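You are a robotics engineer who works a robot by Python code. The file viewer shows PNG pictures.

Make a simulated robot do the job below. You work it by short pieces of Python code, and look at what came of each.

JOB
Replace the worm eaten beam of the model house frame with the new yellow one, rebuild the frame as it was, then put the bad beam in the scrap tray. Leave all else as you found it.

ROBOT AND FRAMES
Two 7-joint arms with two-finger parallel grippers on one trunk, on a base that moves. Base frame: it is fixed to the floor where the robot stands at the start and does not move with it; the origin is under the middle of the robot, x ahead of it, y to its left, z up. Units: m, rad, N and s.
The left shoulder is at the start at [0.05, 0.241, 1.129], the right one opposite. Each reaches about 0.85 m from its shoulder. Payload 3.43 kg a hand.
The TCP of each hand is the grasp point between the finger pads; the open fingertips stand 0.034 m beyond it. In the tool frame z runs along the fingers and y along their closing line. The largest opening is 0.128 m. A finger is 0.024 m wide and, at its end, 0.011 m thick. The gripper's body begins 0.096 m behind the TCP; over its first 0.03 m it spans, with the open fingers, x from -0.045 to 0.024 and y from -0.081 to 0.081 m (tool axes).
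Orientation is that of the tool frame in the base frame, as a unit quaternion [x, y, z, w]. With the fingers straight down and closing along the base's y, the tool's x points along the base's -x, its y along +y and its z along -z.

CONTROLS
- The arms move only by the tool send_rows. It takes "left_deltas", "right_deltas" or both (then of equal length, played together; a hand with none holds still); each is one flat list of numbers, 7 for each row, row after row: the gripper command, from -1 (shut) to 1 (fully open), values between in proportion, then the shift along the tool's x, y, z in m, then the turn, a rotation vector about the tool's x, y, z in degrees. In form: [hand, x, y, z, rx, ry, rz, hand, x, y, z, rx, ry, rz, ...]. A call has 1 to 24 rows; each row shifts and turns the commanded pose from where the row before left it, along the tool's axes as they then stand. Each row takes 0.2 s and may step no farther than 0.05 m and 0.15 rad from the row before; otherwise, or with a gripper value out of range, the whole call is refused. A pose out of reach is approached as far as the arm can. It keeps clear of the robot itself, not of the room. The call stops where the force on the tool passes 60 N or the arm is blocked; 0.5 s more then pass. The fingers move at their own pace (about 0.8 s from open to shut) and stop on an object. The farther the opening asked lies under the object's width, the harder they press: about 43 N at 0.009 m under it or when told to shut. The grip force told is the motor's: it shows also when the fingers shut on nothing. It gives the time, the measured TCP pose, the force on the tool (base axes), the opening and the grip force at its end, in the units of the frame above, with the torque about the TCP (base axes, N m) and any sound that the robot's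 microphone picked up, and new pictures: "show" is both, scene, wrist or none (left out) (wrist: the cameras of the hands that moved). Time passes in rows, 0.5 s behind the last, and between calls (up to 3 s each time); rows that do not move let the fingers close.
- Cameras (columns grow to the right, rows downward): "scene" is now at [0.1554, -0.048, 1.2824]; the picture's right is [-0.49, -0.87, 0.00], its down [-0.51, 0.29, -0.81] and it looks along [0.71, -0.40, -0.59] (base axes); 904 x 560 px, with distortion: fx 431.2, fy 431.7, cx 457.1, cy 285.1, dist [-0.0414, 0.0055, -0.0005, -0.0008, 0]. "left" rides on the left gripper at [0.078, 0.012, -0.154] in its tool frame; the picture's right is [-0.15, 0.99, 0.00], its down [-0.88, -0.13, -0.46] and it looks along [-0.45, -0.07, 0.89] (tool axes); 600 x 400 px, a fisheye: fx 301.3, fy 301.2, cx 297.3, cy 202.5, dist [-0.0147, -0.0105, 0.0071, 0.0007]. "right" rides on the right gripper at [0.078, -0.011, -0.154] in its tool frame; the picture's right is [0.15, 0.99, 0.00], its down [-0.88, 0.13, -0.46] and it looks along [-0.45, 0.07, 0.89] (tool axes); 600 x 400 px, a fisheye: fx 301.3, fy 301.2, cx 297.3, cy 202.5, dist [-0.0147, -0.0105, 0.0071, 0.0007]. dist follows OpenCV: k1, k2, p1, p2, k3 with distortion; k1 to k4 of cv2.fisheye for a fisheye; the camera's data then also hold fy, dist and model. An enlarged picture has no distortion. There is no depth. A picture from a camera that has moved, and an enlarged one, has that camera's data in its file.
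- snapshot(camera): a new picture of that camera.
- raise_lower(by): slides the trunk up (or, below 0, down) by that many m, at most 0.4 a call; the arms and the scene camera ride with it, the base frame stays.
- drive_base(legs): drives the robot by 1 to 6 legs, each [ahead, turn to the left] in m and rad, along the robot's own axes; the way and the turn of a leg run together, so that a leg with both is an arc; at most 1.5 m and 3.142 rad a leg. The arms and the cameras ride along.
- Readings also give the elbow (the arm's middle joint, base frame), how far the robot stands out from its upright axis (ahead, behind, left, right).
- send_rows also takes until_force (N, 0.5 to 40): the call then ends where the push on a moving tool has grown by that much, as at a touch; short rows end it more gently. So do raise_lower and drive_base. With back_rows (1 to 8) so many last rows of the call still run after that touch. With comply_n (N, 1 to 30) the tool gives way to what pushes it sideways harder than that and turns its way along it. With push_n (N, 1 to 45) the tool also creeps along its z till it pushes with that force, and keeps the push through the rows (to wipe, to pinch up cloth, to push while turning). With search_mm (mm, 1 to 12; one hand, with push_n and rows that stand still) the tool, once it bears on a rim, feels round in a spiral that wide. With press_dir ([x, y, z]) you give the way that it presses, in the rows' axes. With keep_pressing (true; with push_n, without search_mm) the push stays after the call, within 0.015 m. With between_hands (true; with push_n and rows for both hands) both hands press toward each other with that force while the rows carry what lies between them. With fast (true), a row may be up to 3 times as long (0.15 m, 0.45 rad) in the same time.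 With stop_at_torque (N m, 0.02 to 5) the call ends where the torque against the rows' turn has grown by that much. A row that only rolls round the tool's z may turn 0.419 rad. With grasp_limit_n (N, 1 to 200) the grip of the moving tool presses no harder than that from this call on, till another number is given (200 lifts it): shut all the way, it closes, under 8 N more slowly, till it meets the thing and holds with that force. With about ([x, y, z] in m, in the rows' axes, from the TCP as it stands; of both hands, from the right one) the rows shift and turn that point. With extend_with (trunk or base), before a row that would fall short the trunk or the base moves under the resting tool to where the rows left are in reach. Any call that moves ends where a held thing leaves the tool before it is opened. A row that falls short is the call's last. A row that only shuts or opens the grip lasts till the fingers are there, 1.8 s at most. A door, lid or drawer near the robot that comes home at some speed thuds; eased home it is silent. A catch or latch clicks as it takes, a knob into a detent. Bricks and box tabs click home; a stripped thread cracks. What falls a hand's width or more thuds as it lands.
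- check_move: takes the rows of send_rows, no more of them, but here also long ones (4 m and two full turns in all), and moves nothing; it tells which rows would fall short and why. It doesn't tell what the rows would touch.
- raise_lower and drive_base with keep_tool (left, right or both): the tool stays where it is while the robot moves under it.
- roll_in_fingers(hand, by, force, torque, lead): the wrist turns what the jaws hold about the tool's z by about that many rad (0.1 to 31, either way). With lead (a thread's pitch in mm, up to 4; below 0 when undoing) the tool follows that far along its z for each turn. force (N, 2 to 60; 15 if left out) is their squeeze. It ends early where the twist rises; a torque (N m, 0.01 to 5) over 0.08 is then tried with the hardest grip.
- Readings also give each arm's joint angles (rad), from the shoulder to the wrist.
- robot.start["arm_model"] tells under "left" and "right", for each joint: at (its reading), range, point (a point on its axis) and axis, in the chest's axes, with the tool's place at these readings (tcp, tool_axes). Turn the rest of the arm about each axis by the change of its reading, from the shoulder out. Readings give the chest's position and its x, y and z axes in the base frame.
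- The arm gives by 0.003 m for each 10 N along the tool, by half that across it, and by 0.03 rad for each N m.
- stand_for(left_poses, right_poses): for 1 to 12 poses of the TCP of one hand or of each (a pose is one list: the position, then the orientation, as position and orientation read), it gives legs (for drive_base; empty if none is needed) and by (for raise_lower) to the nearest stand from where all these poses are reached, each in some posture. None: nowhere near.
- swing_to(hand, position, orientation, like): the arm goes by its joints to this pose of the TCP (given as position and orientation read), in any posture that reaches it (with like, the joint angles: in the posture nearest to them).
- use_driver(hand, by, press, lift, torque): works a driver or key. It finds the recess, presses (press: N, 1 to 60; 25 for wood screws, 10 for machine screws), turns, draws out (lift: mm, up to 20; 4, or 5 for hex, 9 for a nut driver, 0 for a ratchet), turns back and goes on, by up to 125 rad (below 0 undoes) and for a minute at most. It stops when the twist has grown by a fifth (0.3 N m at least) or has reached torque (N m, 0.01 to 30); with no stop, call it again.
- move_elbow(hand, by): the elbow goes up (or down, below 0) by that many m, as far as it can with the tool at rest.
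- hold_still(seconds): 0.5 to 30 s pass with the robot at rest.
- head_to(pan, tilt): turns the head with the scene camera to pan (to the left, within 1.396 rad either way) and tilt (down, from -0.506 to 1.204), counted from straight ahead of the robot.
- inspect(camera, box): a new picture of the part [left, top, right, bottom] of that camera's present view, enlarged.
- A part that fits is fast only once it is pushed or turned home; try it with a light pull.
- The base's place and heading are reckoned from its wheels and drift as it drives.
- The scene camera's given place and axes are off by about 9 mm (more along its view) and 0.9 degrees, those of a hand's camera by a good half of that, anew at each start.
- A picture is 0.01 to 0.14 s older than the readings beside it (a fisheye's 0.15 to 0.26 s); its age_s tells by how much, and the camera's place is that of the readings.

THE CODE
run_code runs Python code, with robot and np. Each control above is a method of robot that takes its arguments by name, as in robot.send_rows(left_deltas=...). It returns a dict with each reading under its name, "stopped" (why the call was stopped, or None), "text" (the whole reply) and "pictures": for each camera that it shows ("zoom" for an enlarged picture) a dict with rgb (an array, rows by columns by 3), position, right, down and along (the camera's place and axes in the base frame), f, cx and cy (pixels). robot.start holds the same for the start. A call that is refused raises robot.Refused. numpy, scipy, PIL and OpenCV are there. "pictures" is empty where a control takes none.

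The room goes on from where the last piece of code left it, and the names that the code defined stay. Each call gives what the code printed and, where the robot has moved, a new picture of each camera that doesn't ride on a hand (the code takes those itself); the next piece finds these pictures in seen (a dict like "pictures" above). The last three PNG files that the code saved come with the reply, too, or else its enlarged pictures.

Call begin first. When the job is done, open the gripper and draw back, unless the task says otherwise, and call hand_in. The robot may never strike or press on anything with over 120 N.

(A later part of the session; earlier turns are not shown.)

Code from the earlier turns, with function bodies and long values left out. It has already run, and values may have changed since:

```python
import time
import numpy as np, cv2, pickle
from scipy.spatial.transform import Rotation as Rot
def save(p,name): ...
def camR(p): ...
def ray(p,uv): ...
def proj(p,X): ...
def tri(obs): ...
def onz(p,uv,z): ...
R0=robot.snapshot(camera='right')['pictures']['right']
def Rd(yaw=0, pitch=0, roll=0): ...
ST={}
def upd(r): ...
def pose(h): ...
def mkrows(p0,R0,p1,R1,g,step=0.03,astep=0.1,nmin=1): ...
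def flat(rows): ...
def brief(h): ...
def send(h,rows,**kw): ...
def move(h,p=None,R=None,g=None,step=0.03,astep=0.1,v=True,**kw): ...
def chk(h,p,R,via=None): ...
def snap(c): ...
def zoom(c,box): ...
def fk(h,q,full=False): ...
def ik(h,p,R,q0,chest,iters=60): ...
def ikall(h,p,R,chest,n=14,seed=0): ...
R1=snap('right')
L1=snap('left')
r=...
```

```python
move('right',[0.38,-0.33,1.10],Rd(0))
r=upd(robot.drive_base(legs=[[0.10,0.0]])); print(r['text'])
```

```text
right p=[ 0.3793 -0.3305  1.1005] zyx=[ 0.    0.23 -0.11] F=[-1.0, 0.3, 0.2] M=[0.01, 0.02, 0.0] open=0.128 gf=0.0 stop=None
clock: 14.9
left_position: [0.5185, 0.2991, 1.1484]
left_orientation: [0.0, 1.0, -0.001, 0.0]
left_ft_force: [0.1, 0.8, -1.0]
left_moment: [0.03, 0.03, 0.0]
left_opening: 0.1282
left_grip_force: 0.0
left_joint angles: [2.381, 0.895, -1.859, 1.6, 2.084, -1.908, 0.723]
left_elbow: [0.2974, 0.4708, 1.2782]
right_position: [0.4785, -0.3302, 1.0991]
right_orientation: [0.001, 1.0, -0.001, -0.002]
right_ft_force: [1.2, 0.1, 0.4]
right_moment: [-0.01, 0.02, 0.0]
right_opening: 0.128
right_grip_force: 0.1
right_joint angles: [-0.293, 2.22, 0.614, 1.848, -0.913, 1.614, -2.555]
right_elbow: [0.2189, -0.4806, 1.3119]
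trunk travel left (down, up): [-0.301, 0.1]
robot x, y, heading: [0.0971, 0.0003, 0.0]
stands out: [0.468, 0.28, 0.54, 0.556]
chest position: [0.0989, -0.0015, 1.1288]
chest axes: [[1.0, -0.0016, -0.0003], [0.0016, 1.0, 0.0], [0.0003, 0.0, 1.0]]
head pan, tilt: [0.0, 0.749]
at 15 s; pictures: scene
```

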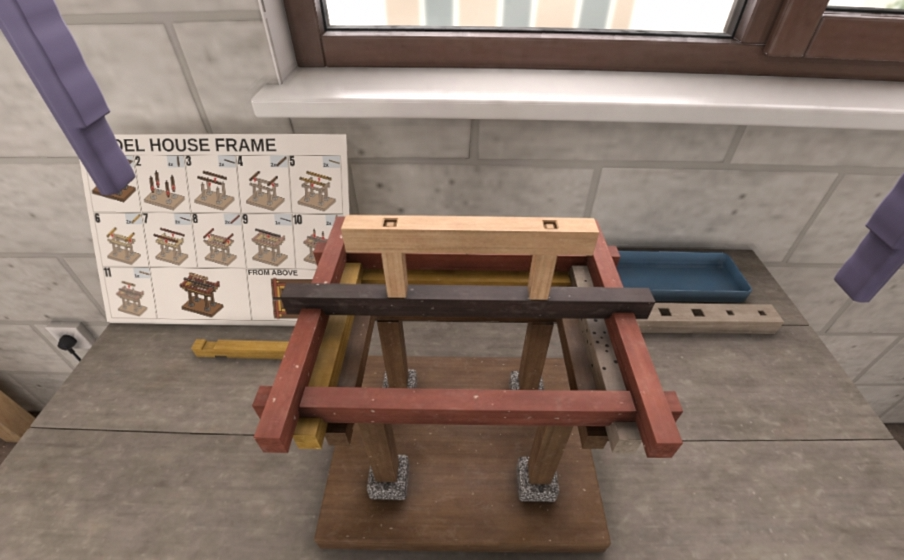

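```python
ch=np.array(ST['chest position'])
P=[([0.48,-0.33,1.10],0),([0.543,-0.14,1.08],0),([0.543,-0.14,1.0],0),([0.543,0.0,1.15],-90),([0.543,0,1.02],-90),([0.44,0,1.08],-90),([0.44,0,0.99],-90),([0.645,0,0.99],-90),([0.645,0,1.08],-90),([0.55,-0.38,1.05],-90),([0.6,-0.38,0.76],-90),([0.42,-0.38,0.76],-90),([0.52,-0.3,0.76],0),([0.52,-0.5,0.76],0),([0.69,-0.3,0.76],-90)]
def follow(h,q,p0,y0,P,sg=1):
    p0=np.array(p0)
    for p,y in P:
        p=np.array(p)*[1,sg,1];y*=sg
        for t in (0.33,0.66,1):
            q,e,m,el=ik(h,p0+(p-p0)*t,Rd(y0+(y-y0)*t),q,ch,25)
        print(p,y,np.round(q,2),'err %.3f marg %.2f'%(e,m),np.round(el,2));p0=p;y0=y
print('B');follow('right',ST['right_joint angles'],P[0][0],0,P)
print('A');follow('right',[2.26,0.94,-1.76,1.67,-1.13,1.9,-2.38],P[0][0],0,P)
print('left now');follow('left',ST['left_joint angles'],[0.52,0.3,1.15],0,P,-1)
```

```text
B
[ 0.48 -0.33  1.1 ] 0 [-0.35  2.18  0.7   1.85 -0.95  1.65 -2.52] err 0.000 marg 0.35 [ 0.23 -0.49  1.3 ]
[ 0.543 -0.14   1.08 ] 0 [-0.84  2.57  1.18  1.63 -0.95  1.56 -2.16] err 0.023 marg 0.00 [ 0.36 -0.4   1.3 ]
[ 0.543 -0.14   1.   ] 0 [-0.94  2.57  1.1   1.75 -1.06  1.38 -2.11] err 0.015 marg 0.00 [ 0.37 -0.4   1.28]
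[0.543 0.    1.15 ] -90 [-0.9   2.57  1.43  1.36 -0.92  1.7  -0.4 ] err 0.190 marg 0.00 [ 0.36 -0.39  1.3 ]
[0.543 0.    1.02 ] -90 [-1.11  2.57  1.38  1.58 -1.12  1.49 -0.28] err 0.165 marg 0.00 [ 0.39 -0.4   1.25]
[0.44 0.   1.08] -90 [-0.87  2.57  1.43  1.81 -0.9   1.48 -0.11] err 0.130 marg 0.00 [ 0.36 -0.39  1.3 ]
[0.44 0.   0.99] -90 [-1.06  2.57  1.39  1.94 -1.12  1.37  0.01] err 0.130 marg 0.00 [ 0.39 -0.4   1.26]
[0.645 0.    0.99 ] -90 [-1.15  2.57  1.31  1.26 -1.16  1.47 -0.52] err 0.240 marg 0.00 [ 0.4  -0.4   1.23]
[0.645 0.    1.08 ] -90 [-1.1   2.57  1.37  1.14 -1.09  1.64 -0.56] err 0.251 marg 0.00 [ 0.39 -0.4   1.25]
[ 0.55 -0.38  1.05] -90 [-0.51  2.27  0.55  1.61 -0.98  1.48 -1.2 ] err 0.000 marg 0.30 [ 0.26 -0.47  1.3 ]
[ 0.6  -0.38  0.76] -90 [-1.15  2.48  0.39  1.42 -0.95  0.77 -1.28] err 0.026 marg 0.00 [ 0.38 -0.43  1.21]
[ 0.42 -0.38  0.76] -90 [-0.8   2.06  0.09  2.13 -1.67  0.75 -0.74] err 0.000 marg 0.35 [ 0.27 -0.52  1.22]
[ 0.52 -0.3   0.76] 0 [-1.12  2.42  0.47  1.85 -1.39  0.74 -2.29] err 0.000 marg 0.03 [ 0.37 -0.44  1.22]
[ 0.52 -0.5   0.76] 0 [-1.05  2.05  0.34  1.51 -1.21  0.86 -3.  ] err 0.000 marg 0.00 [ 0.29 -0.51  1.19]
[ 0.69 -0.3   0.76] -90 [-1.15  2.57  0.56  1.08 -0.82  0.92 -1.29] err 0.161 marg 0.00 [ 0.4  -0.4   1.22]
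A
[ 0.48 -0.33  1.1 ] 0 [ 2.25  1.12 -1.72  1.85 -1.15  1.93 -2.36] err 0.000 marg 0.08 [ 0.27 -0.51  1.22]
[ 0.543 -0.14   1.08 ] 0 [ 2.13  0.56 -1.73  1.63 -1.09  1.69 -2.08] err 0.000 marg 0.32 [ 0.38 -0.39  1.27]
[ 0.543 -0.14   1.   ] 0 [ 1.97  0.6  -1.74  1.75 -1.24  1.58 -2.02] err 0.000 marg 0.43 [ 0.4  -0.4   1.23]
[0.543 0.    1.15 ] -90 [ 2.27  0.09 -1.76  1.18 -0.89  1.73 -0.49] err 0.000 marg 0.27 [ 0.39 -0.25  1.32]
[0.543 0.    1.02 ] -90 [ 2.02  0.18 -1.75  1.47 -1.12  1.53 -0.33] err 0.000 marg 0.48 [ 0.43 -0.28  1.26]
[0.44 0.   1.08] -90 [ 2.21  0.24 -1.65  1.75 -0.94  1.55 -0.1 ] err 0.000 marg 0.46 [ 0.39 -0.3   1.31]
[0.44 0.   0.99] -90 [ 2.03  0.24 -1.7   1.88 -1.15  1.43  0.01] err 0.000 marg 0.58 [ 0.42 -0.3   1.26]
[0.645 0.    0.99 ] -90 [ 1.85  0.01 -1.75  0.95 -1.24  1.6  -0.65] err 0.000 marg 0.41 [ 0.45 -0.23  1.21]
[0.645 0.    1.08 ] -90 [ 2.   -0.07 -1.76  0.74 -1.12  1.75 -0.76] err 0.000 marg 0.26 [ 0.43 -0.2   1.25]
[ 0.55 -0.38  1.05] -90 [ 2.12  1.09 -1.8   1.61 -1.31  1.81 -1.05] err 0.000 marg 0.19 [ 0.29 -0.51  1.21]
[ 0.6  -0.38  0.76] -90 [ 1.31  0.98 -1.6   1.41 -1.68  1.3  -1.12] err 0.000 marg 0.71 [ 0.33 -0.49  1.08]
[ 0.42 -0.38  0.76] -90 [ 0.95  1.46 -1.39  2.13 -1.87  1.23 -0.86] err 0.000 marg 0.39 [ 0.19 -0.55  1.1 ]
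[ 0.52 -0.3   0.76] 0 [ 1.22  1.05 -1.57  1.85 -1.82  1.34 -2.31] err 0.000 marg 0.66 [ 0.31 -0.5   1.07]
[ 0.52 -0.5   0.76] 0 [ 1.14  1.32 -1.47  1.51 -1.66  1.26 -2.94] err 0.000 marg 0.06 [ 0.24 -0.54  1.09]
[ 0.69 -0.3   0.76] -90 [ 1.34  0.57 -1.58  0.96 -1.65  1.34 -1.18] err 0.000 marg 0.66 [ 0.41 -0.39  1.07]
left now
[0.48 0.33 1.1 ] 0 [ 2.26  1.12 -1.73  1.84  1.99 -1.93  0.77] err 0.000 marg 0.08 [0.27 0.51 1.22]
[0.543 0.14  1.08 ] 0 [ 2.1   0.57 -1.69  1.63  2.02 -1.72  1.07] err 0.000 marg 0.29 [0.38 0.39 1.26]
[0.543 0.14  1.   ] 0 [ 1.93  0.62 -1.69  1.76  1.87 -1.61  1.13] err 0.000 marg 0.40 [0.4  0.4  1.22]
[ 0.543 -0.     1.15 ] 90 [ 2.25  0.1  -1.73  1.19  2.23 -1.75  2.66] err 0.000 marg 0.26 [0.39 0.25 1.32]
[ 0.543 -0.     1.02 ] 90 [ 2.07  0.17 -1.82  1.47  2.08 -1.48  2.78] err 0.000 marg 0.22 [0.42 0.27 1.27]
[ 0.44 -0.    1.08] 90 [ 2.39  0.22 -1.84  1.75  2.35 -1.41  2.92] err 0.000 marg 0.08 [0.36 0.29 1.35]
[ 0.44 -0.    0.99] 90 [ 2.32  0.17 -1.99  1.89  2.25 -1.16  2.98] err 0.000 marg 0.02 [0.38 0.27 1.33]
[ 0.645 -0.     0.99 ] 90 [ 1.82  0.03 -1.69  0.96  1.84 -1.63  2.5 ] err 0.000 marg 0.38 [0.45 0.23 1.2 ]
[ 0.645 -0.     1.08 ] 90 [ 1.96 -0.06 -1.65  0.75  1.91 -1.79  2.4 ] err 0.000 marg 0.22 [0.43 0.2  1.24]
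[0.55 0.38 1.05] 90 [ 2.09  1.09 -1.77  1.6   1.82 -1.83  2.09] err 0.000 marg 0.18 [0.29 0.51 1.21]
[0.6  0.38 0.76] 90 [ 1.23  0.98 -1.49  1.41  1.41 -1.34  2.01] err 0.000 marg 0.67 [0.33 0.49 1.07]
[0.42 0.38 0.76] 90 [ 0.83  1.46 -1.27  2.12  1.27 -1.24  2.27] err 0.000 marg 0.39 [0.19 0.55 1.1 ]
[0.52 0.3  0.76] 0 [ 1.08  1.05 -1.38  1.85  1.27 -1.41  0.8 ] err 0.000 marg 0.60 [0.3  0.5  1.05]
[0.52 0.5  0.76] 0 [ 0.98  1.31 -1.26  1.51  1.44 -1.3   0.19] err 0.000 marg 0.71 [0.23 0.53 1.08]
[0.69 0.3  0.76] 90 [ 1.23  0.57 -1.35  0.95  1.31 -1.43  1.94] err 0.000 marg 0.57 [0.41 0.39 1.04]
at 15 s; pictures: none, as the robot has not moved
```

```python
print(chk('right',[0.48,-0.45,1.13],Rd(-45)))
move('right',[0.48,-0.45,1.13],Rd(-45))
q,e,m,el=ik('right',[0.52,-0.42,1.10],Rd(-45),[2.25,1.12,-1.72,1.85,-1.15,1.93,-1.6],ch);print(q,e,m,el)
q0=np.array(ST['right_joint angles'])
for t in np.linspace(0,1,9):
    p,R,pts,_=fk('right',q0+(q-q0)*t,True); print(p+ch,R[:,2],pts[3]+ch)
```

```text
every row is in reach
right p=[ 0.4771 -0.4505  1.1314] zyx=[-45.03  -0.06  -0.15] F=[-0.7, 0.3, -1.3] M=[-0.02, 0.0, 0.03] open=0.128 gf=0.2 stop=None
[ 2.2625  1.1546 -1.8145  1.5666 -1.29    1.962  -1.9223] 2.6153717953933996e-16 0.04514876057854389 [ 0.2621 -0.5183  1.2165]
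[ 0.4789 -0.4501  1.1314] [-0.0009 -0.0039 -1.    ] [ 0.1899 -0.4979  1.3009]
[ 0.4436 -0.5016  1.1203] [ 0.0446  0.0793 -0.9959] [ 0.1451 -0.5201  1.2684]
[ 0.4226 -0.5249  1.0908] [ 0.0739  0.1869 -0.9796] [ 0.1225 -0.5369  1.2247]
[ 0.4222 -0.5227  1.0574] [ 0.0793  0.2906 -0.9536] [ 0.1237 -0.5478  1.1811]
[ 0.4389 -0.5018  1.0329] [ 0.0574  0.3611 -0.9308] [ 0.1456 -0.5526  1.148 ]
[ 0.4644 -0.4717  1.0249] [ 0.0178  0.3741 -0.9272] [ 0.1805 -0.5516  1.1336]
[ 0.49   -0.4425  1.0345] [-0.0175  0.3159 -0.9486] [ 0.2185 -0.5451  1.1415]
[ 0.5098 -0.4232  1.06  ] [-0.0259  0.1863 -0.9821] [ 0.2487 -0.5337  1.171 ]
[ 0.52 -0.42  1.1 ] [-0.  0. -1.] [ 0.2621 -0.5183  1.2165]
at 17 s; pictures: scene
```

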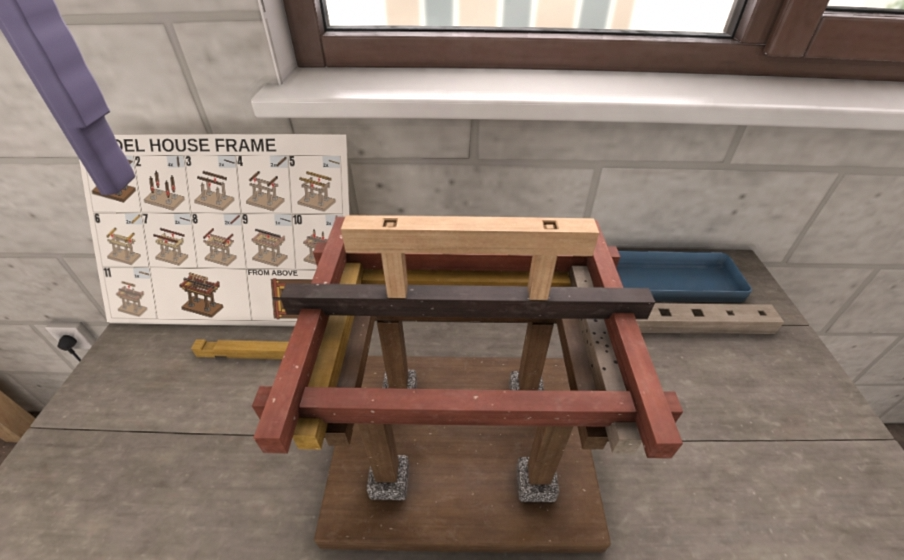

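```python
q,e,m,el=ik('right',[0.54,-0.38,1.06],Rd(-45),q,ch);print(q,m)
r=upd(robot.swing_to(hand='right',position=[0.54,-0.38,1.06],orientation=Rot.from_matrix(Rd(-45)).as_quat().tolist(),like=q.tolist()))
print(brief('right'),ST['right_joint angles'])
for d in [(0,0,0),(0.001,0,0),(0.001,0,0),(-0.001,0,0),(0,0.001,0),(0,-0.001,0),(0,0,0.001),(0,0,-0.001),(0,0,0)]:
    R=Rd(-45)
    r=send('right',[[1,*(R.T@np.array(d)),0,0,0]]); print(d,brief('right'),ST['chest position'])
```

```text
[ 2.1383  1.1049 -1.7886  1.633  -1.2986  1.8452 -1.8179] 0.16196315995864685
right p=[ 0.54   -0.3799  1.0606] zyx=[-44.92   0.06   0.15] F=[1.4, -0.3, -0.2] M=[0.0, 0.01, 0.0] open=0.128 gf=0.0 stop=None [2.108, 1.107, -1.759, 1.627, -1.307, 1.85, -1.822]
(0, 0, 0) right p=[ 0.5399 -0.3798  1.0607] zyx=[-44.92   0.06   0.15] F=[-0.9, 0.4, -0.2] M=[0.01, 0.01, -0.01] open=0.128 gf=0.0 stop=None [0.0989, -0.0007, 1.1312]
(0.001, 0, 0) right p=[ 0.5398 -0.3798  1.0606] zyx=[-44.92   0.06   0.15] F=[-0.1, -0.2, 0.5] M=[-0.02, -0.01, 0.01] open=0.128 gf=0.1 stop=None [0.0989, -0.0007, 1.1312]
(0.001, 0, 0) right p=[ 0.5405 -0.3802  1.0593] zyx=[-44.92   0.06   0.15] F=[-0.1, 1.0, 0.9] M=[0.0, 0.03, 0.0] open=0.128 gf=0.0 stop=None [0.099, -0.0007, 1.1312]
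(-0.001, 0, 0) right p=[ 0.5398 -0.38    1.0601] zyx=[-45.28   0.08   0.41] F=[0.1, -1.0, 0.7] M=[0.0, -0.02, 0.0] open=0.128 gf=0.0 stop=None [0.0989, -0.0008, 1.1312]
(0, 0.001, 0) right p=[ 0.5413 -0.3785  1.0598] zyx=[-44.92   0.12   0.3 ] F=[-0.5, 0.6, 0.1] M=[0.02, 0.0, -0.04] open=0.128 gf=0.2 stop=None [0.099, -0.0007, 1.1312]
(0, -0.001, 0) right p=[ 0.5409 -0.3802  1.0593] zyx=[-44.92   0.12   0.3 ] F=[0.4, -0.2, 0.5] M=[0.0, 0.03, 0.01] open=0.128 gf=0.1 stop=None [0.0989, -0.0008, 1.1312]
(0, 0, 0.001) right p=[ 0.5408 -0.381   1.0602] zyx=[-45.18   0.02   0.26] F=[0.6, -0.1, 0.5] M=[-0.01, 0.0, -0.04] open=0.128 gf=0.1 stop=None [0.0989, -0.0007, 1.1312]
(0, 0, -0.001) right p=[ 0.5423 -0.3789  1.0588] zyx=[-45.18  -0.03   0.36] F=[0.0, 0.1, 0.2] M=[0.02, -0.01, -0.01] open=0.128 gf=0.1 stop=None [0.0989, -0.0007, 1.1312]
(0, 0, 0) right p=[ 0.5422 -0.3789  1.0587] zyx=[-45.03   0.23   0.34] F=[0.0, 0.7, 1.0] M=[-0.01, 0.02, 0.0] open=0.128 gf=0.1 stop=None [0.0989, -0.0007, 1.1312]
at 26 s; pictures: scene
```

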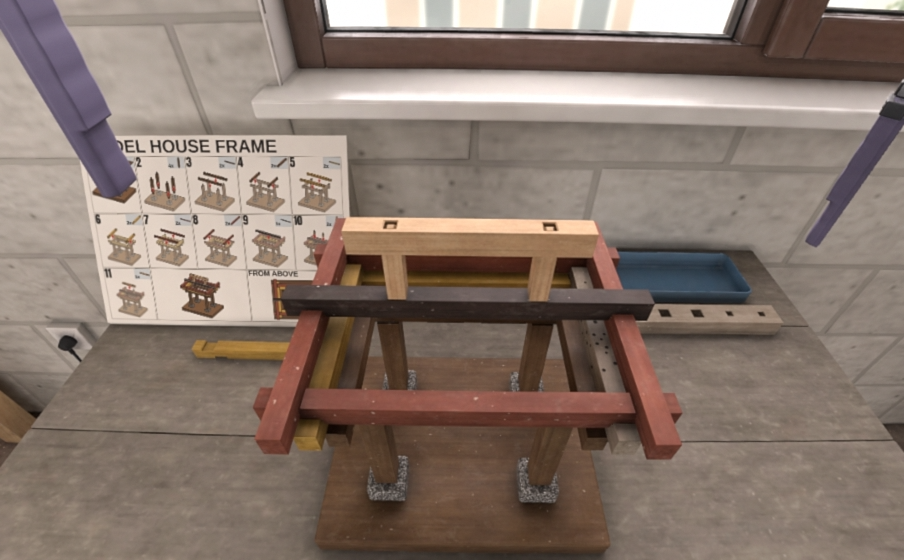

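```python
VIEWS=[]
def view(h,tag='',tiles=((90,0,300,210),(300,0,510,210),(200,80,410,290)),settle=True):
    if settle: upd(robot.hold_still(seconds=0.6))
    p,R=pose(h)
    v=dict(h=h,tag=tag,p=p,R=R,raw=snap(h),z=[zoom(h,b) for b in tiles],q=ST[h+'_joint angles'])
    VIEWS.append(v);return v
def mosaic(ims,n=3,s=1.0):
    ims=[i['rgb'] if isinstance(i,dict) else i for i in ims]
    H=max(i.shape[0] for i in ims);W=max(i.shape[1] for i in ims)
    o=np.zeros((H*((len(ims)+n-1)//n),W*min(n,len(ims)),3),np.uint8)
    for k,i in enumerate(ims): o[k//n*H:k//n*H+i.shape[0],k%n*W:k%n*W+i.shape[1]]=i
    return cv2.resize(o,None,fx=s,fy=s,interpolation=cv2.INTER_AREA) if s!=1 else o
plan=[([0.54,-0.25,1.10],Rd(-20)),([0.54,-0.17,1.14],Rd(0)),([0.58,-0.08,1.14],Rd(0,0,8)),([0.50,-0.05,1.14],Rd(-20,-10)),([0.54,-0.10,1.14],Rd(-60)),([0.54,-0.02,1.14],Rd(-90))]
print(chk('right',*plan[-1],via=plan[:-1]))
```

```text
every row is in reach
at 26 s; pictures: scene
```

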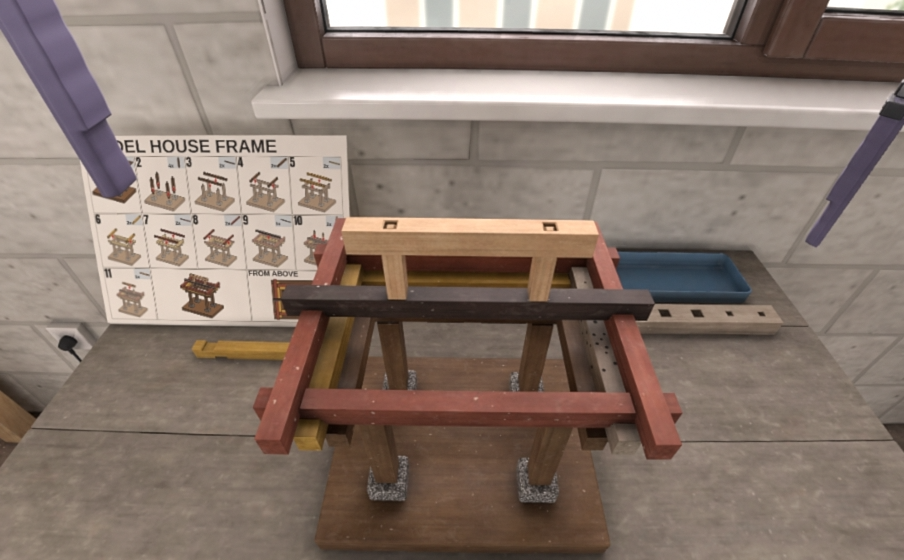

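```python
S1=snap('scene')
SZ0={k:zoom('scene',b) for k,b in dict(all=[240,195,700,480],L=[240,205,420,460],R=[530,205,700,465],nl=[240,360,390,460],nr=[550,365,700,465],ml=[270,210,430,330],mr=[510,210,670,330]).items()}
plan=[([0.54,-0.26,1.12],Rd(-20)),([0.54,-0.19,1.15],Rd(0)),([0.58,-0.08,1.15],Rd(0,0,8)),([0.50,-0.05,1.15],Rd(-20,-10)),([0.54,-0.10,1.15],Rd(-60)),([0.54,-0.02,1.15],Rd(-90))]
for p,R in plan:
    move('right',p,R); view('right')
save(mosaic([v['raw'] for v in VIEWS]),'a.png')
save(mosaic(VIEWS[2]['z']),'b.png')
```

```text
right p=[ 0.5405 -0.2608  1.1218] zyx=[-19.92  -0.17  -0.38] F=[0.0, -0.1, 0.0] M=[0.04, 0.02, -0.02] open=0.128 gf=0.1 stop=None
right p=[ 0.5374 -0.1901  1.1481] zyx=[-0.11 -0.11 -0.34] F=[-0.7, -1.0, 0.0] M=[0.0, 0.03, -0.03] open=0.128 gf=0.1 stop=None
right p=[ 0.5822 -0.0788  1.1499] zyx=[ 0.12  0.11 -7.8 ] F=[0.7, -0.1, -0.3] M=[0.02, 0.0, -0.02] open=0.128 gf=0.1 stop=None
right p=[ 0.499  -0.0524  1.1514] zyx=[-20.15  -9.21  -3.28] F=[-0.2, -0.9, 1.0] M=[-0.01, 0.0, 0.0] open=0.128 gf=0.1 stop=None
right p=[ 0.5383 -0.0987  1.15  ] zyx=[-60.16  -0.06   0.1 ] F=[0.1, -0.1, -0.1] M=[-0.02, 0.0, -0.01] open=0.128 gf=0.1 stop=None
right p=[ 0.5425 -0.0187  1.148 ] zyx=[-89.84   0.32  -0.32] F=[-0.3, -0.5, -0.4] M=[0.01, -0.02, 0.04] open=0.128 gf=0.1 stop=None
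at 38 s; pictures: scene, a.png, b.png
```

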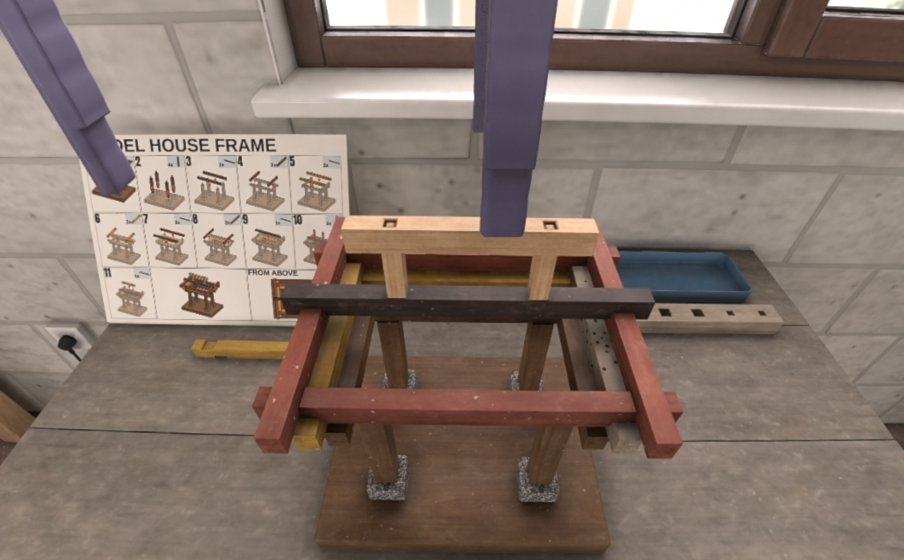

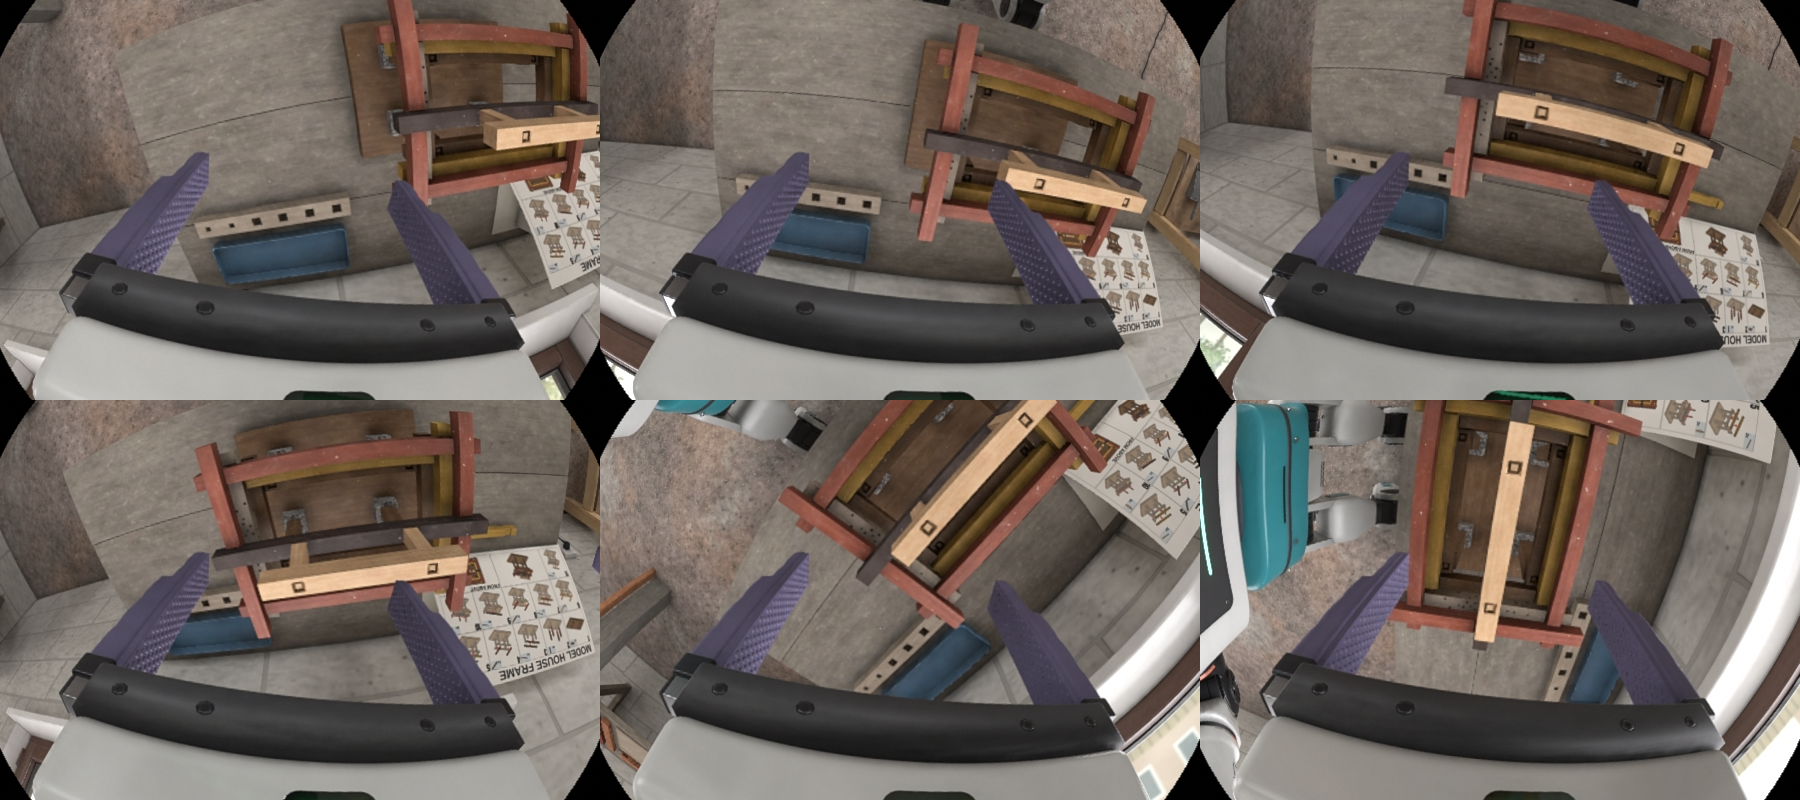

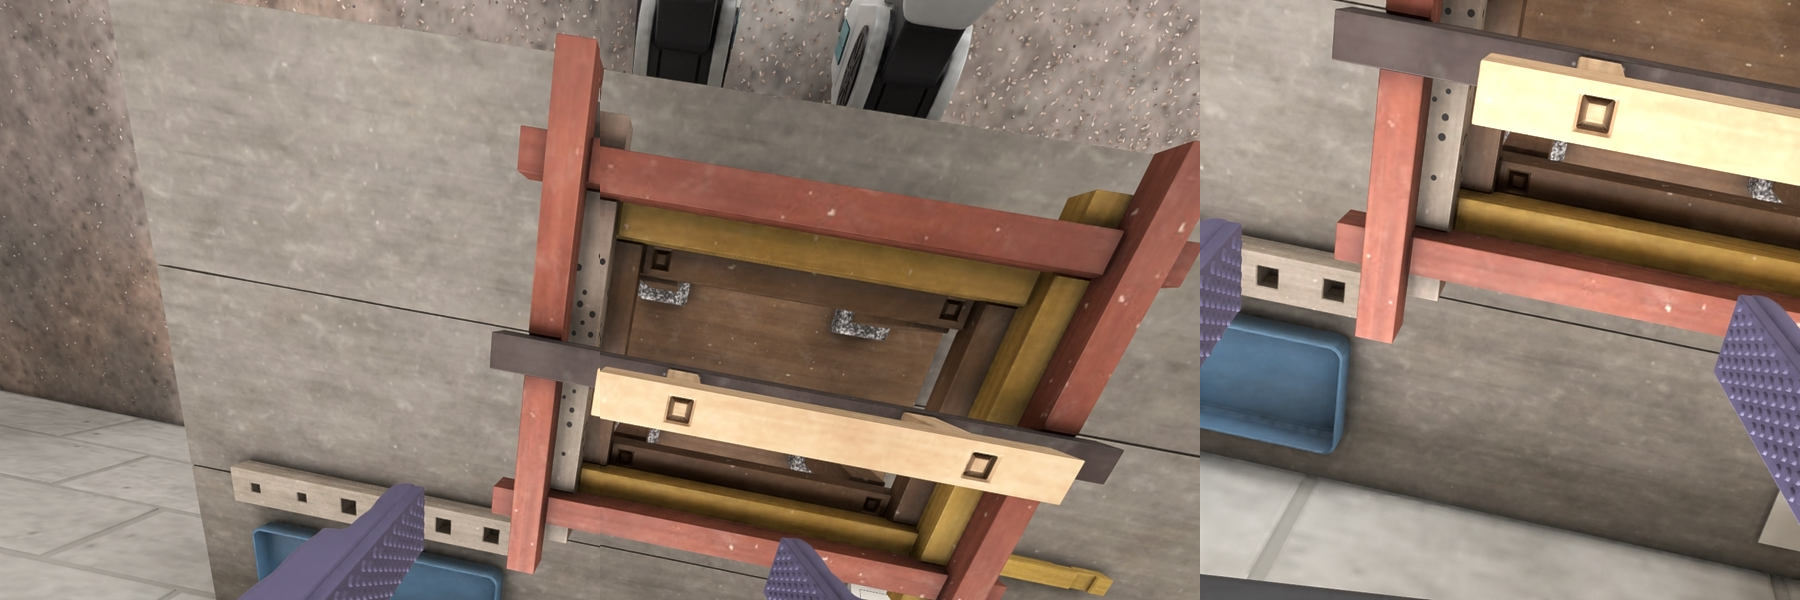

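```python
plan=[([0.52,0.05,1.15],Rd(-90,0,0)),([0.56,-0.08,1.16],Rd(-130,0,0)),([0.52,-0.12,1.16],Rd(-90,20,0)),([0.58,-0.14,1.16],Rd(0,20,0)),([0.52,-0.25,1.08],Rd(10,0,-15)),([0.54,-0.38,1.06],Rd(-45))]
t=chk('right',*plan[-1],via=plan[:3]+plan[3:5]);print(t)
```

```text
every row is in reach
at 38 s; pictures: scene
```

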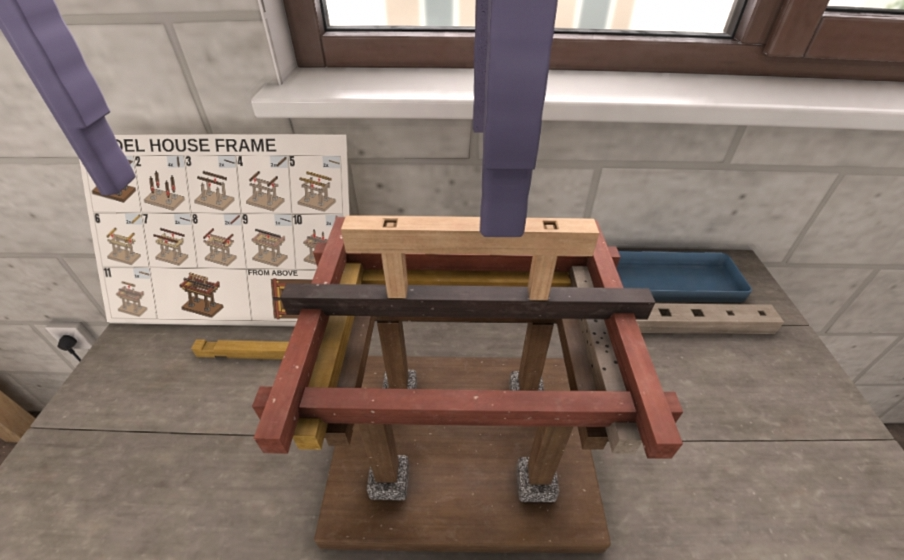

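```python
for p,R in plan[:4]:
    move('right',p,R); view('right')
move('right',[0.54,-0.26,1.16],Rd(0))
move('right',[0.52,-0.26,1.10],Rd(10,0,-15)); view('right')
move('right',[0.54,-0.38,1.06],Rd(-45)); view('right')
planL=[([0.54,0.26,1.12],Rd(20)),([0.54,0.19,1.15],Rd(0)),([0.58,0.08,1.15],Rd(0,0,-8)),([0.50,0.05,1.15],Rd(20,-10)),([0.54,0.10,1.15],Rd(60)),([0.54,0.1,1.15],Rd(-40)),([0.54,0.02,1.15],Rd(-90))]
print(chk('left',*planL[4],via=planL[:4]))
print(chk('left',*planL[6],via=planL[:2]+planL[5:6]))
save(mosaic([v['raw'] for v in VIEWS[6:]]),'a.png')
```

```text
right p=[0.5192 0.0485 1.149 ] zyx=[-90.    -0.08  -0.08] F=[0.0, 0.2, 0.6] M=[-0.02, -0.04, -0.02] open=0.128 gf=0.2 stop=None
right p=[ 0.5594 -0.0809  1.1615] zyx=[-130.2     0.04    0.36] F=[-0.6, -0.7, 0.3] M=[-0.01, -0.01, 0.02] open=0.128 gf=0.1 stop=None
right p=[ 0.5184 -0.1212  1.1592] zyx=[-90.34  -0.39  20.03] F=[0.2, 0.3, 0.0] M=[0.02, 0.0, -0.01] open=0.128 gf=0.0 stop=None
right p=[ 0.5816 -0.1368  1.1621] zyx=[ 0.26 19.92 -0.16] F=[0.3, -0.1, 0.7] M=[0.01, -0.01, -0.01] open=0.128 gf=0.0 stop=None
right p=[ 0.5371 -0.2611  1.1599] zyx=[ 0.11 -0.11  0.23] F=[0.6, 1.0, 0.3] M=[-0.01, 0.0, -0.01] open=0.128 gf=0.0 stop=None
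right p=[ 0.5195 -0.259   1.0988] zyx=[ 9.48  2.82 14.42] F=[0.5, 0.5, -0.1] M=[0.01, 0.0, 0.01] open=0.128 gf=0.0 stop=None
right p=[ 0.5419 -0.3803  1.0618] zyx=[-45.03  -0.18   0.42] F=[0.4, -0.3, 0.5] M=[0.0, 0.0, 0.02] open=0.128 gf=0.1 stop=None
every row is in reach
every row is in reach
at 55 s; pictures: scene, a.png
```

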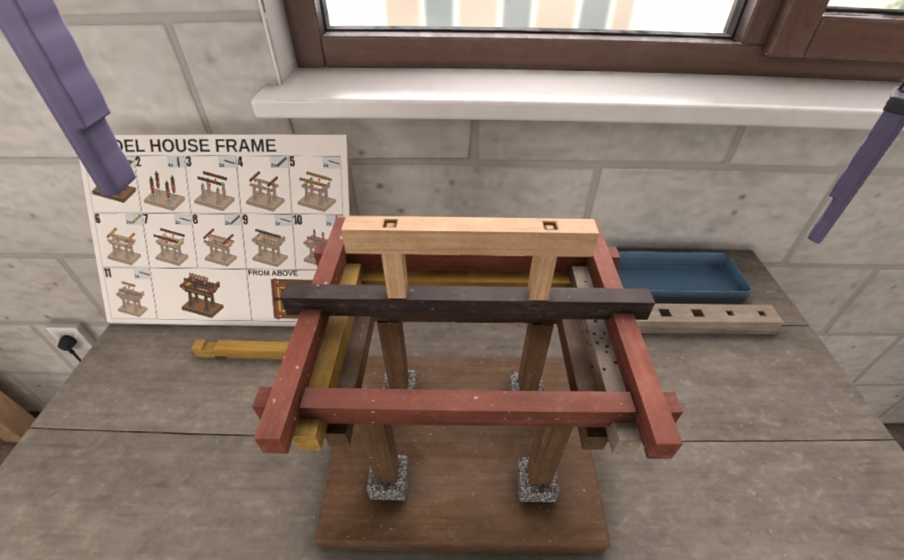

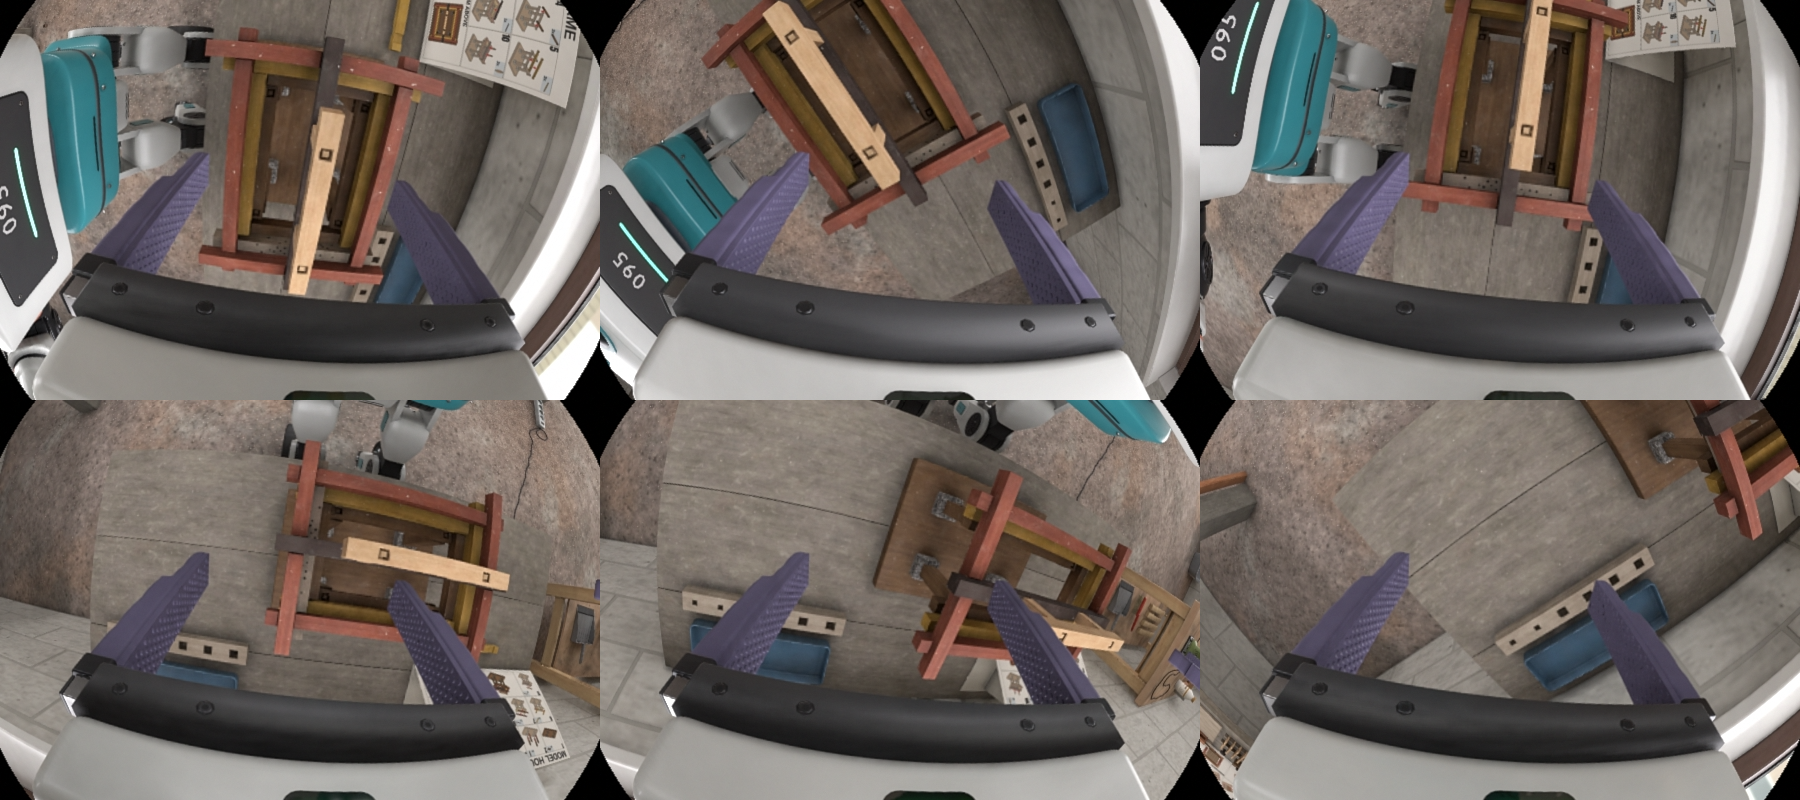

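```python
n0=len(VIEWS)
for p,R in planL:
    move('left',p,R); view('left')
for p,R in [([0.52,-0.04,1.15],Rd(-90,0,0)),([0.54,0.15,1.15],Rd(-90,0,0)),([0.56,0.14,1.15],Rd(0,10,0)),([0.56,0.30,1.12],Rd(0))]:
    t=chk('left',p,R)
    if 'every' in t: move('left',p,R); view('left')
    else: print(t)
save(mosaic([v['raw'] for v in VIEWS[n0:]],4,0.75),'a.png')
```

```text
left p=[0.5405 0.2629 1.1194] zyx=[19.92  0.17  0.32] F=[-0.1, -0.1, 0.4] M=[-0.01, 0.01, 0.03] open=0.1282 gf=0.0 stop=None
left p=[0.5396 0.1872 1.1494] zyx=[ 0.46  0.23 -0.  ] F=[-0.1, -0.2, 0.4] M=[0.0, 0.0, 0.0] open=0.1282 gf=0.1 stop=None
left p=[0.579  0.0767 1.1522] zyx=[-0.23 -0.02  7.8 ] F=[0.5, 0.0, 0.4] M=[-0.02, -0.01, -0.01] open=0.1282 gf=0.1 stop=None
left p=[0.499  0.0558 1.1478] zyx=[20.62 -9.42  3.35] F=[0.6, -0.3, -0.3] M=[0.02, 0.02, 0.02] open=0.1282 gf=0.0 stop=None
left p=[0.5396 0.0982 1.1512] zyx=[59.75  0.16  0.04] F=[-0.3, -0.1, 0.3] M=[0.03, 0.01, 0.01] open=0.1282 gf=0.1 stop=None
left p=[0.5406 0.1    1.1509] zyx=[-39.88   0.22  -0.28] F=[-0.4, -0.3, 0.1] M=[-0.01, -0.04, 0.02] open=0.1282 gf=0.1 stop=None
left p=[0.5418 0.0195 1.1484] zyx=[-90.32  -0.24   0.4 ] F=[0.0, 1.0, 0.6] M=[0.0, -0.01, -0.02] open=0.1282 gf=0.1 stop=None
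left p=[ 0.5174 -0.04    1.1504] zyx=[-89.92  -0.24  -0.08] F=[0.7, 0.0, 0.3] M=[0.0, 0.03, 0.01] open=0.1282 gf=0.0 stop=None
left p=[0.5438 0.1488 1.1506] zyx=[-90.    -0.24  -0.41] F=[1.2, 0.6, -0.5] M=[0.01, 0.0, 0.01] open=0.1282 gf=0.1 stop=None
left p=[0.5582 0.142  1.1502] zyx=[ 0.2  10.1   0.33] F=[0.3, -0.3, 0.0] M=[0.02, -0.02, -0.02] open=0.1282 gf=0.1 stop=None
left p=[0.5616 0.3004 1.1196] zyx=[-0.11  0.34 -0.57] F=[-1.2, 0.2, 0.1] M=[0.02, -0.02, 0.0] open=0.1282 gf=0.0 stop=None
at 84 s; pictures: scene, a.png
```

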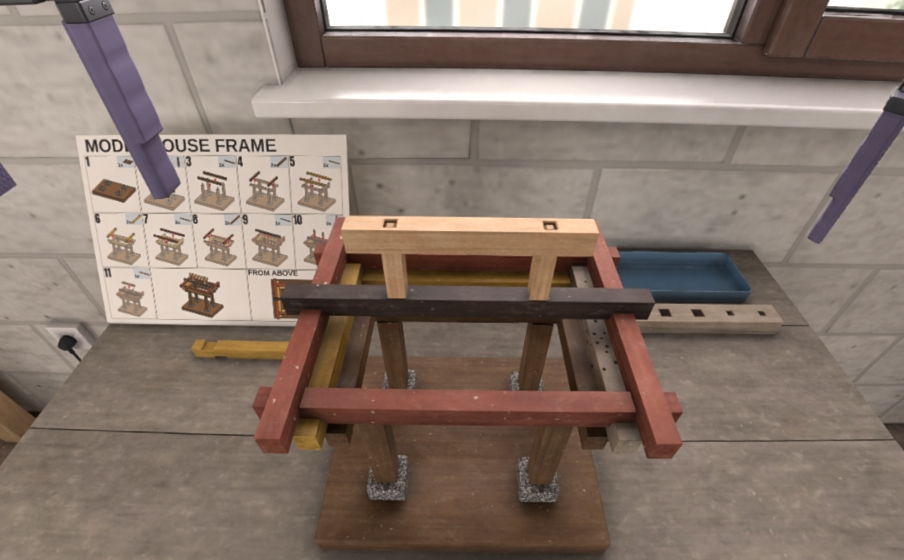

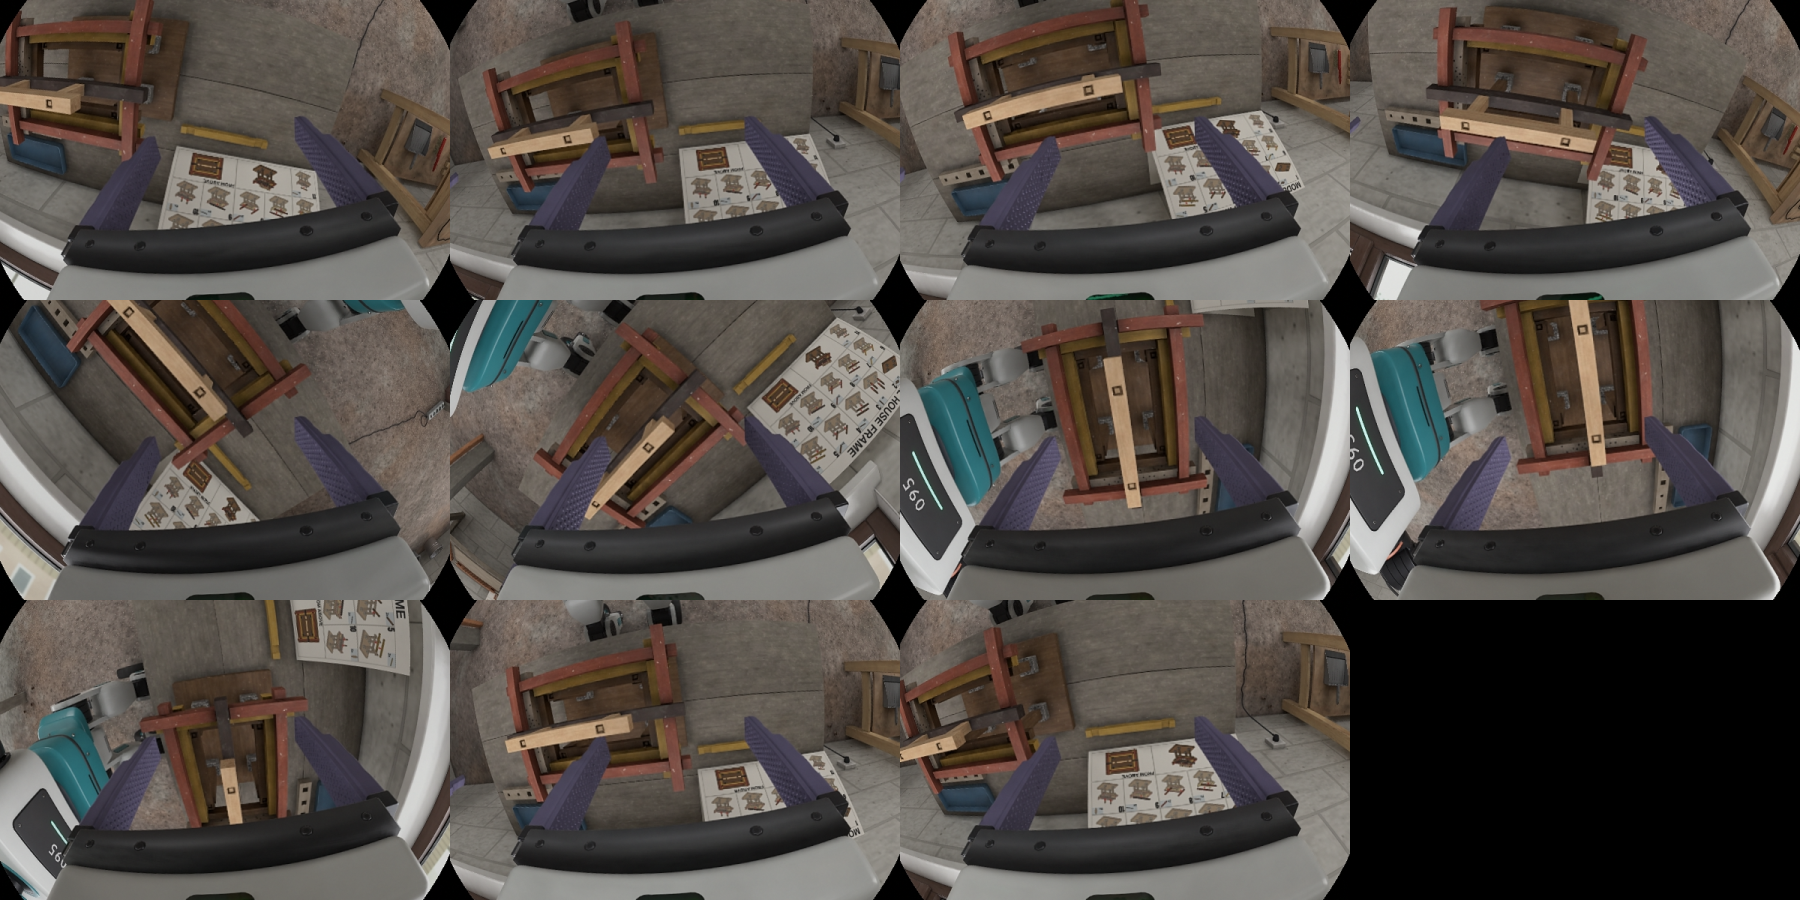

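```python
pickle.dump(dict(VIEWS=VIEWS,S1=S1,SZ0=SZ0),open('views0.pkl','wb'))
MOUNT={}
for h in('left','right'):
    vs=[v for v in VIEWS if v['h']==h]
    Rm=Rot.from_matrix([v['R'].T@camR(v['raw']) for v in vs]); tm=np.array([v['R'].T@(v['raw']['position']-v['p']) for v in vs])
    MOUNT[h]=(Rm.mean().as_matrix(),tm.mean(0))
    print(h,tm.mean(0),tm.std(0),np.degrees((Rm*Rm.mean().inv()).as_rotvec()).std(0))
sift=cv2.SIFT_create(nfeatures=2500,contrastThreshold=0.015)
def feats(pics):
    N=[];D=[];F=[]
    for z in pics:
        g=cv2.cvtColor(z['rgb'],cv2.COLOR_RGB2GRAY)
        g=cv2.createCLAHE(2.0,(4,4)).apply(g)
        k,d=sift.detectAndCompute(g,None)
        if d is None: continue
        uv=np.array([x.pt for x in k])-0.25
        d=np.sqrt(d/np.maximum(d.sum(1,keepdims=True),1))
        N.append((uv-[z['cx'],z['cy']])/z['f']);D.append(d);F.append(np.full(len(uv),z['f']))
    return np.concatenate(N),np.concatenate(D).astype(np.float32),np.concatenate(F)
t0=time.time()
for v in VIEWS: v['n'],v['d'],v['f']=feats(v['z'])
print([len(v['n']) for v in VIEWS],time.time()-t0,[z['f'] for z in VIEWS[0]['z']])
import os;print(os.cpu_count())
```

```text
left [ 0.0775  0.0118 -0.1544] [0.0007 0.0005 0.0006] [0.0792 0.0616 0.064 ]
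right [ 0.0767 -0.0107 -0.153 ] [0.0012 0.001  0.0009] [0.0469 0.0607 0.0795]
[7500, 7501, 7500, 7500, 7501, 7335, 7500, 7502, 7500, 7500, 7500, 7500, 7500, 7501, 7295, 7500, 7057, 7500, 7102, 6930, 7293, 7500, 7501] 24.885104417800903 [558.9, 545.9, 771.8]
2
at 84 s; pictures: none, as the robot has not moved
```

```python
def matchviews(a,b):
    Ra,Rb=camR(a['raw']),camR(b['raw']);oa,ob=a['raw']['position'],b['raw']['position']
    da=np.c_[a['n'],np.ones(len(a['n']))]@Ra.T;db=np.c_[b['n'],np.ones(len(b['n']))]@Rb.T
    da/=np.linalg.norm(da,axis=1,keepdims=True);db/=np.linalg.norm(db,axis=1,keepdims=True)
    S=a['d']@b['d'].T
    j=S.argmax(1);s1=S[np.arange(len(j)),j]
    ok=(S.argmax(0)[j]==np.arange(len(j)))&(s1>0.88)
    ii=np.where(ok)[0];jj=j[ii]
    # ratio test against features at another place
    Ss=S[ii].copy();near=np.abs(b['n'][None,:,0]-b['n'][jj,0][:,None])+np.abs(b['n'][None,:,1]-b['n'][jj,1][:,None])<0.01
    Ss[near]=0;s2=Ss.max(1)
    k=np.sqrt(np.maximum(2-2*s1[ii],0))<0.8*np.sqrt(2-2*s2);ii,jj=ii[k],jj[k]
    A,B=da[ii],db[jj];w=ob-oa;c=(A*B).sum(1);den=np.maximum(1-c*c,1e-9)
    ta=((A@w)-c*(B@w))/den;tb=(c*(A@w)-(B@w))/den
    Xa=oa+A*ta[:,None];Xb=ob+B*tb[:,None];X=(Xa+Xb)/2
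    g=(ta>0.15)&(tb>0.15)&(np.linalg.norm(Xa-Xb,axis=1)<0.006+0.02*ta)&(X[:,2]>0.68)&(X[:,2]<1.09)&(X[:,0]>0.33)&(X[:,0]<1.0)
    return ii[g],jj[g]
t0=time.time();M={}
for i in range(len(VIEWS)):
    for j in range(i+1,len(VIEWS)):
        if np.linalg.norm(VIEWS[i]['raw']['position']-VIEWS[j]['raw']['position'])<0.22 and time.time()-t0<100:
            M[i,j]=matchviews(VIEWS[i],VIEWS[j])
print(time.time()-t0,{k:len(m[0]) for k,m in M.items()})
```

```text
101.6978063583374 {(0, 1): 1212, (0, 2): 718, (0, 4): 506, (0, 8): 483, (0, 9): 517, (0, 10): 943, (0, 11): 1062, (1, 2): 1011, (1, 3): 607, (1, 4): 507, (1, 8): 573, (1, 9): 553, (1, 10): 1062, (1, 11): 835, (2, 3): 764, (2, 4): 790, (2, 5): 622, (2, 6): 444, (2, 7): 545, (2, 8): 322, (2, 9): 505, (2, 14): 493, (2, 15): 279, (2, 16): 414, (2, 18): 304, (2, 19): 518, (3, 4): 440, (3, 5): 295, (3, 6): 211, (3, 7): 259, (3, 8): 351, (3, 9): 231, (3, 14): 324, (3, 15): 892, (3, 16): 265, (3, 17): 340, (3, 18): 194, (3, 19): 277, (3, 21): 245, (4, 5): 680, (4, 6): 469, (4, 7): 421, (4, 8): 750, (4, 9): 322, (4, 14): 417, (4, 15): 245, (4, 16): 411, (4, 17): 388, (4, 18): 326, (4, 19): 527, (4, 21): 269, (5, 6): 826, (5, 7): 577, (5, 8): 668, (5, 9): 276, (5, 12): 163, (5, 13): 220, (5, 14): 560, (5, 15): 218, (5, 16): 347, (5, 17): 423, (5, 18): 929, (5, 19): 502}
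at 84 s; pictures: none, as the robot has not moved
```

```python
t0=time.time()
for i in range(len(VIEWS)):
    for j in range(i+1,len(VIEWS)):
        if (i,j) not in M and np.linalg.norm(VIEWS[i]['raw']['position']-VIEWS[j]['raw']['position'])<0.19 and time.time()-t0<110:
            M[i,j]=matchviews(VIEWS[i],VIEWS[j])
print(time.time()-t0,len(M),list(M)[-1])
```

```text
111.1419129371643 132 (21, 22)
at 84 s; pictures: none, as the robot has not moved
```

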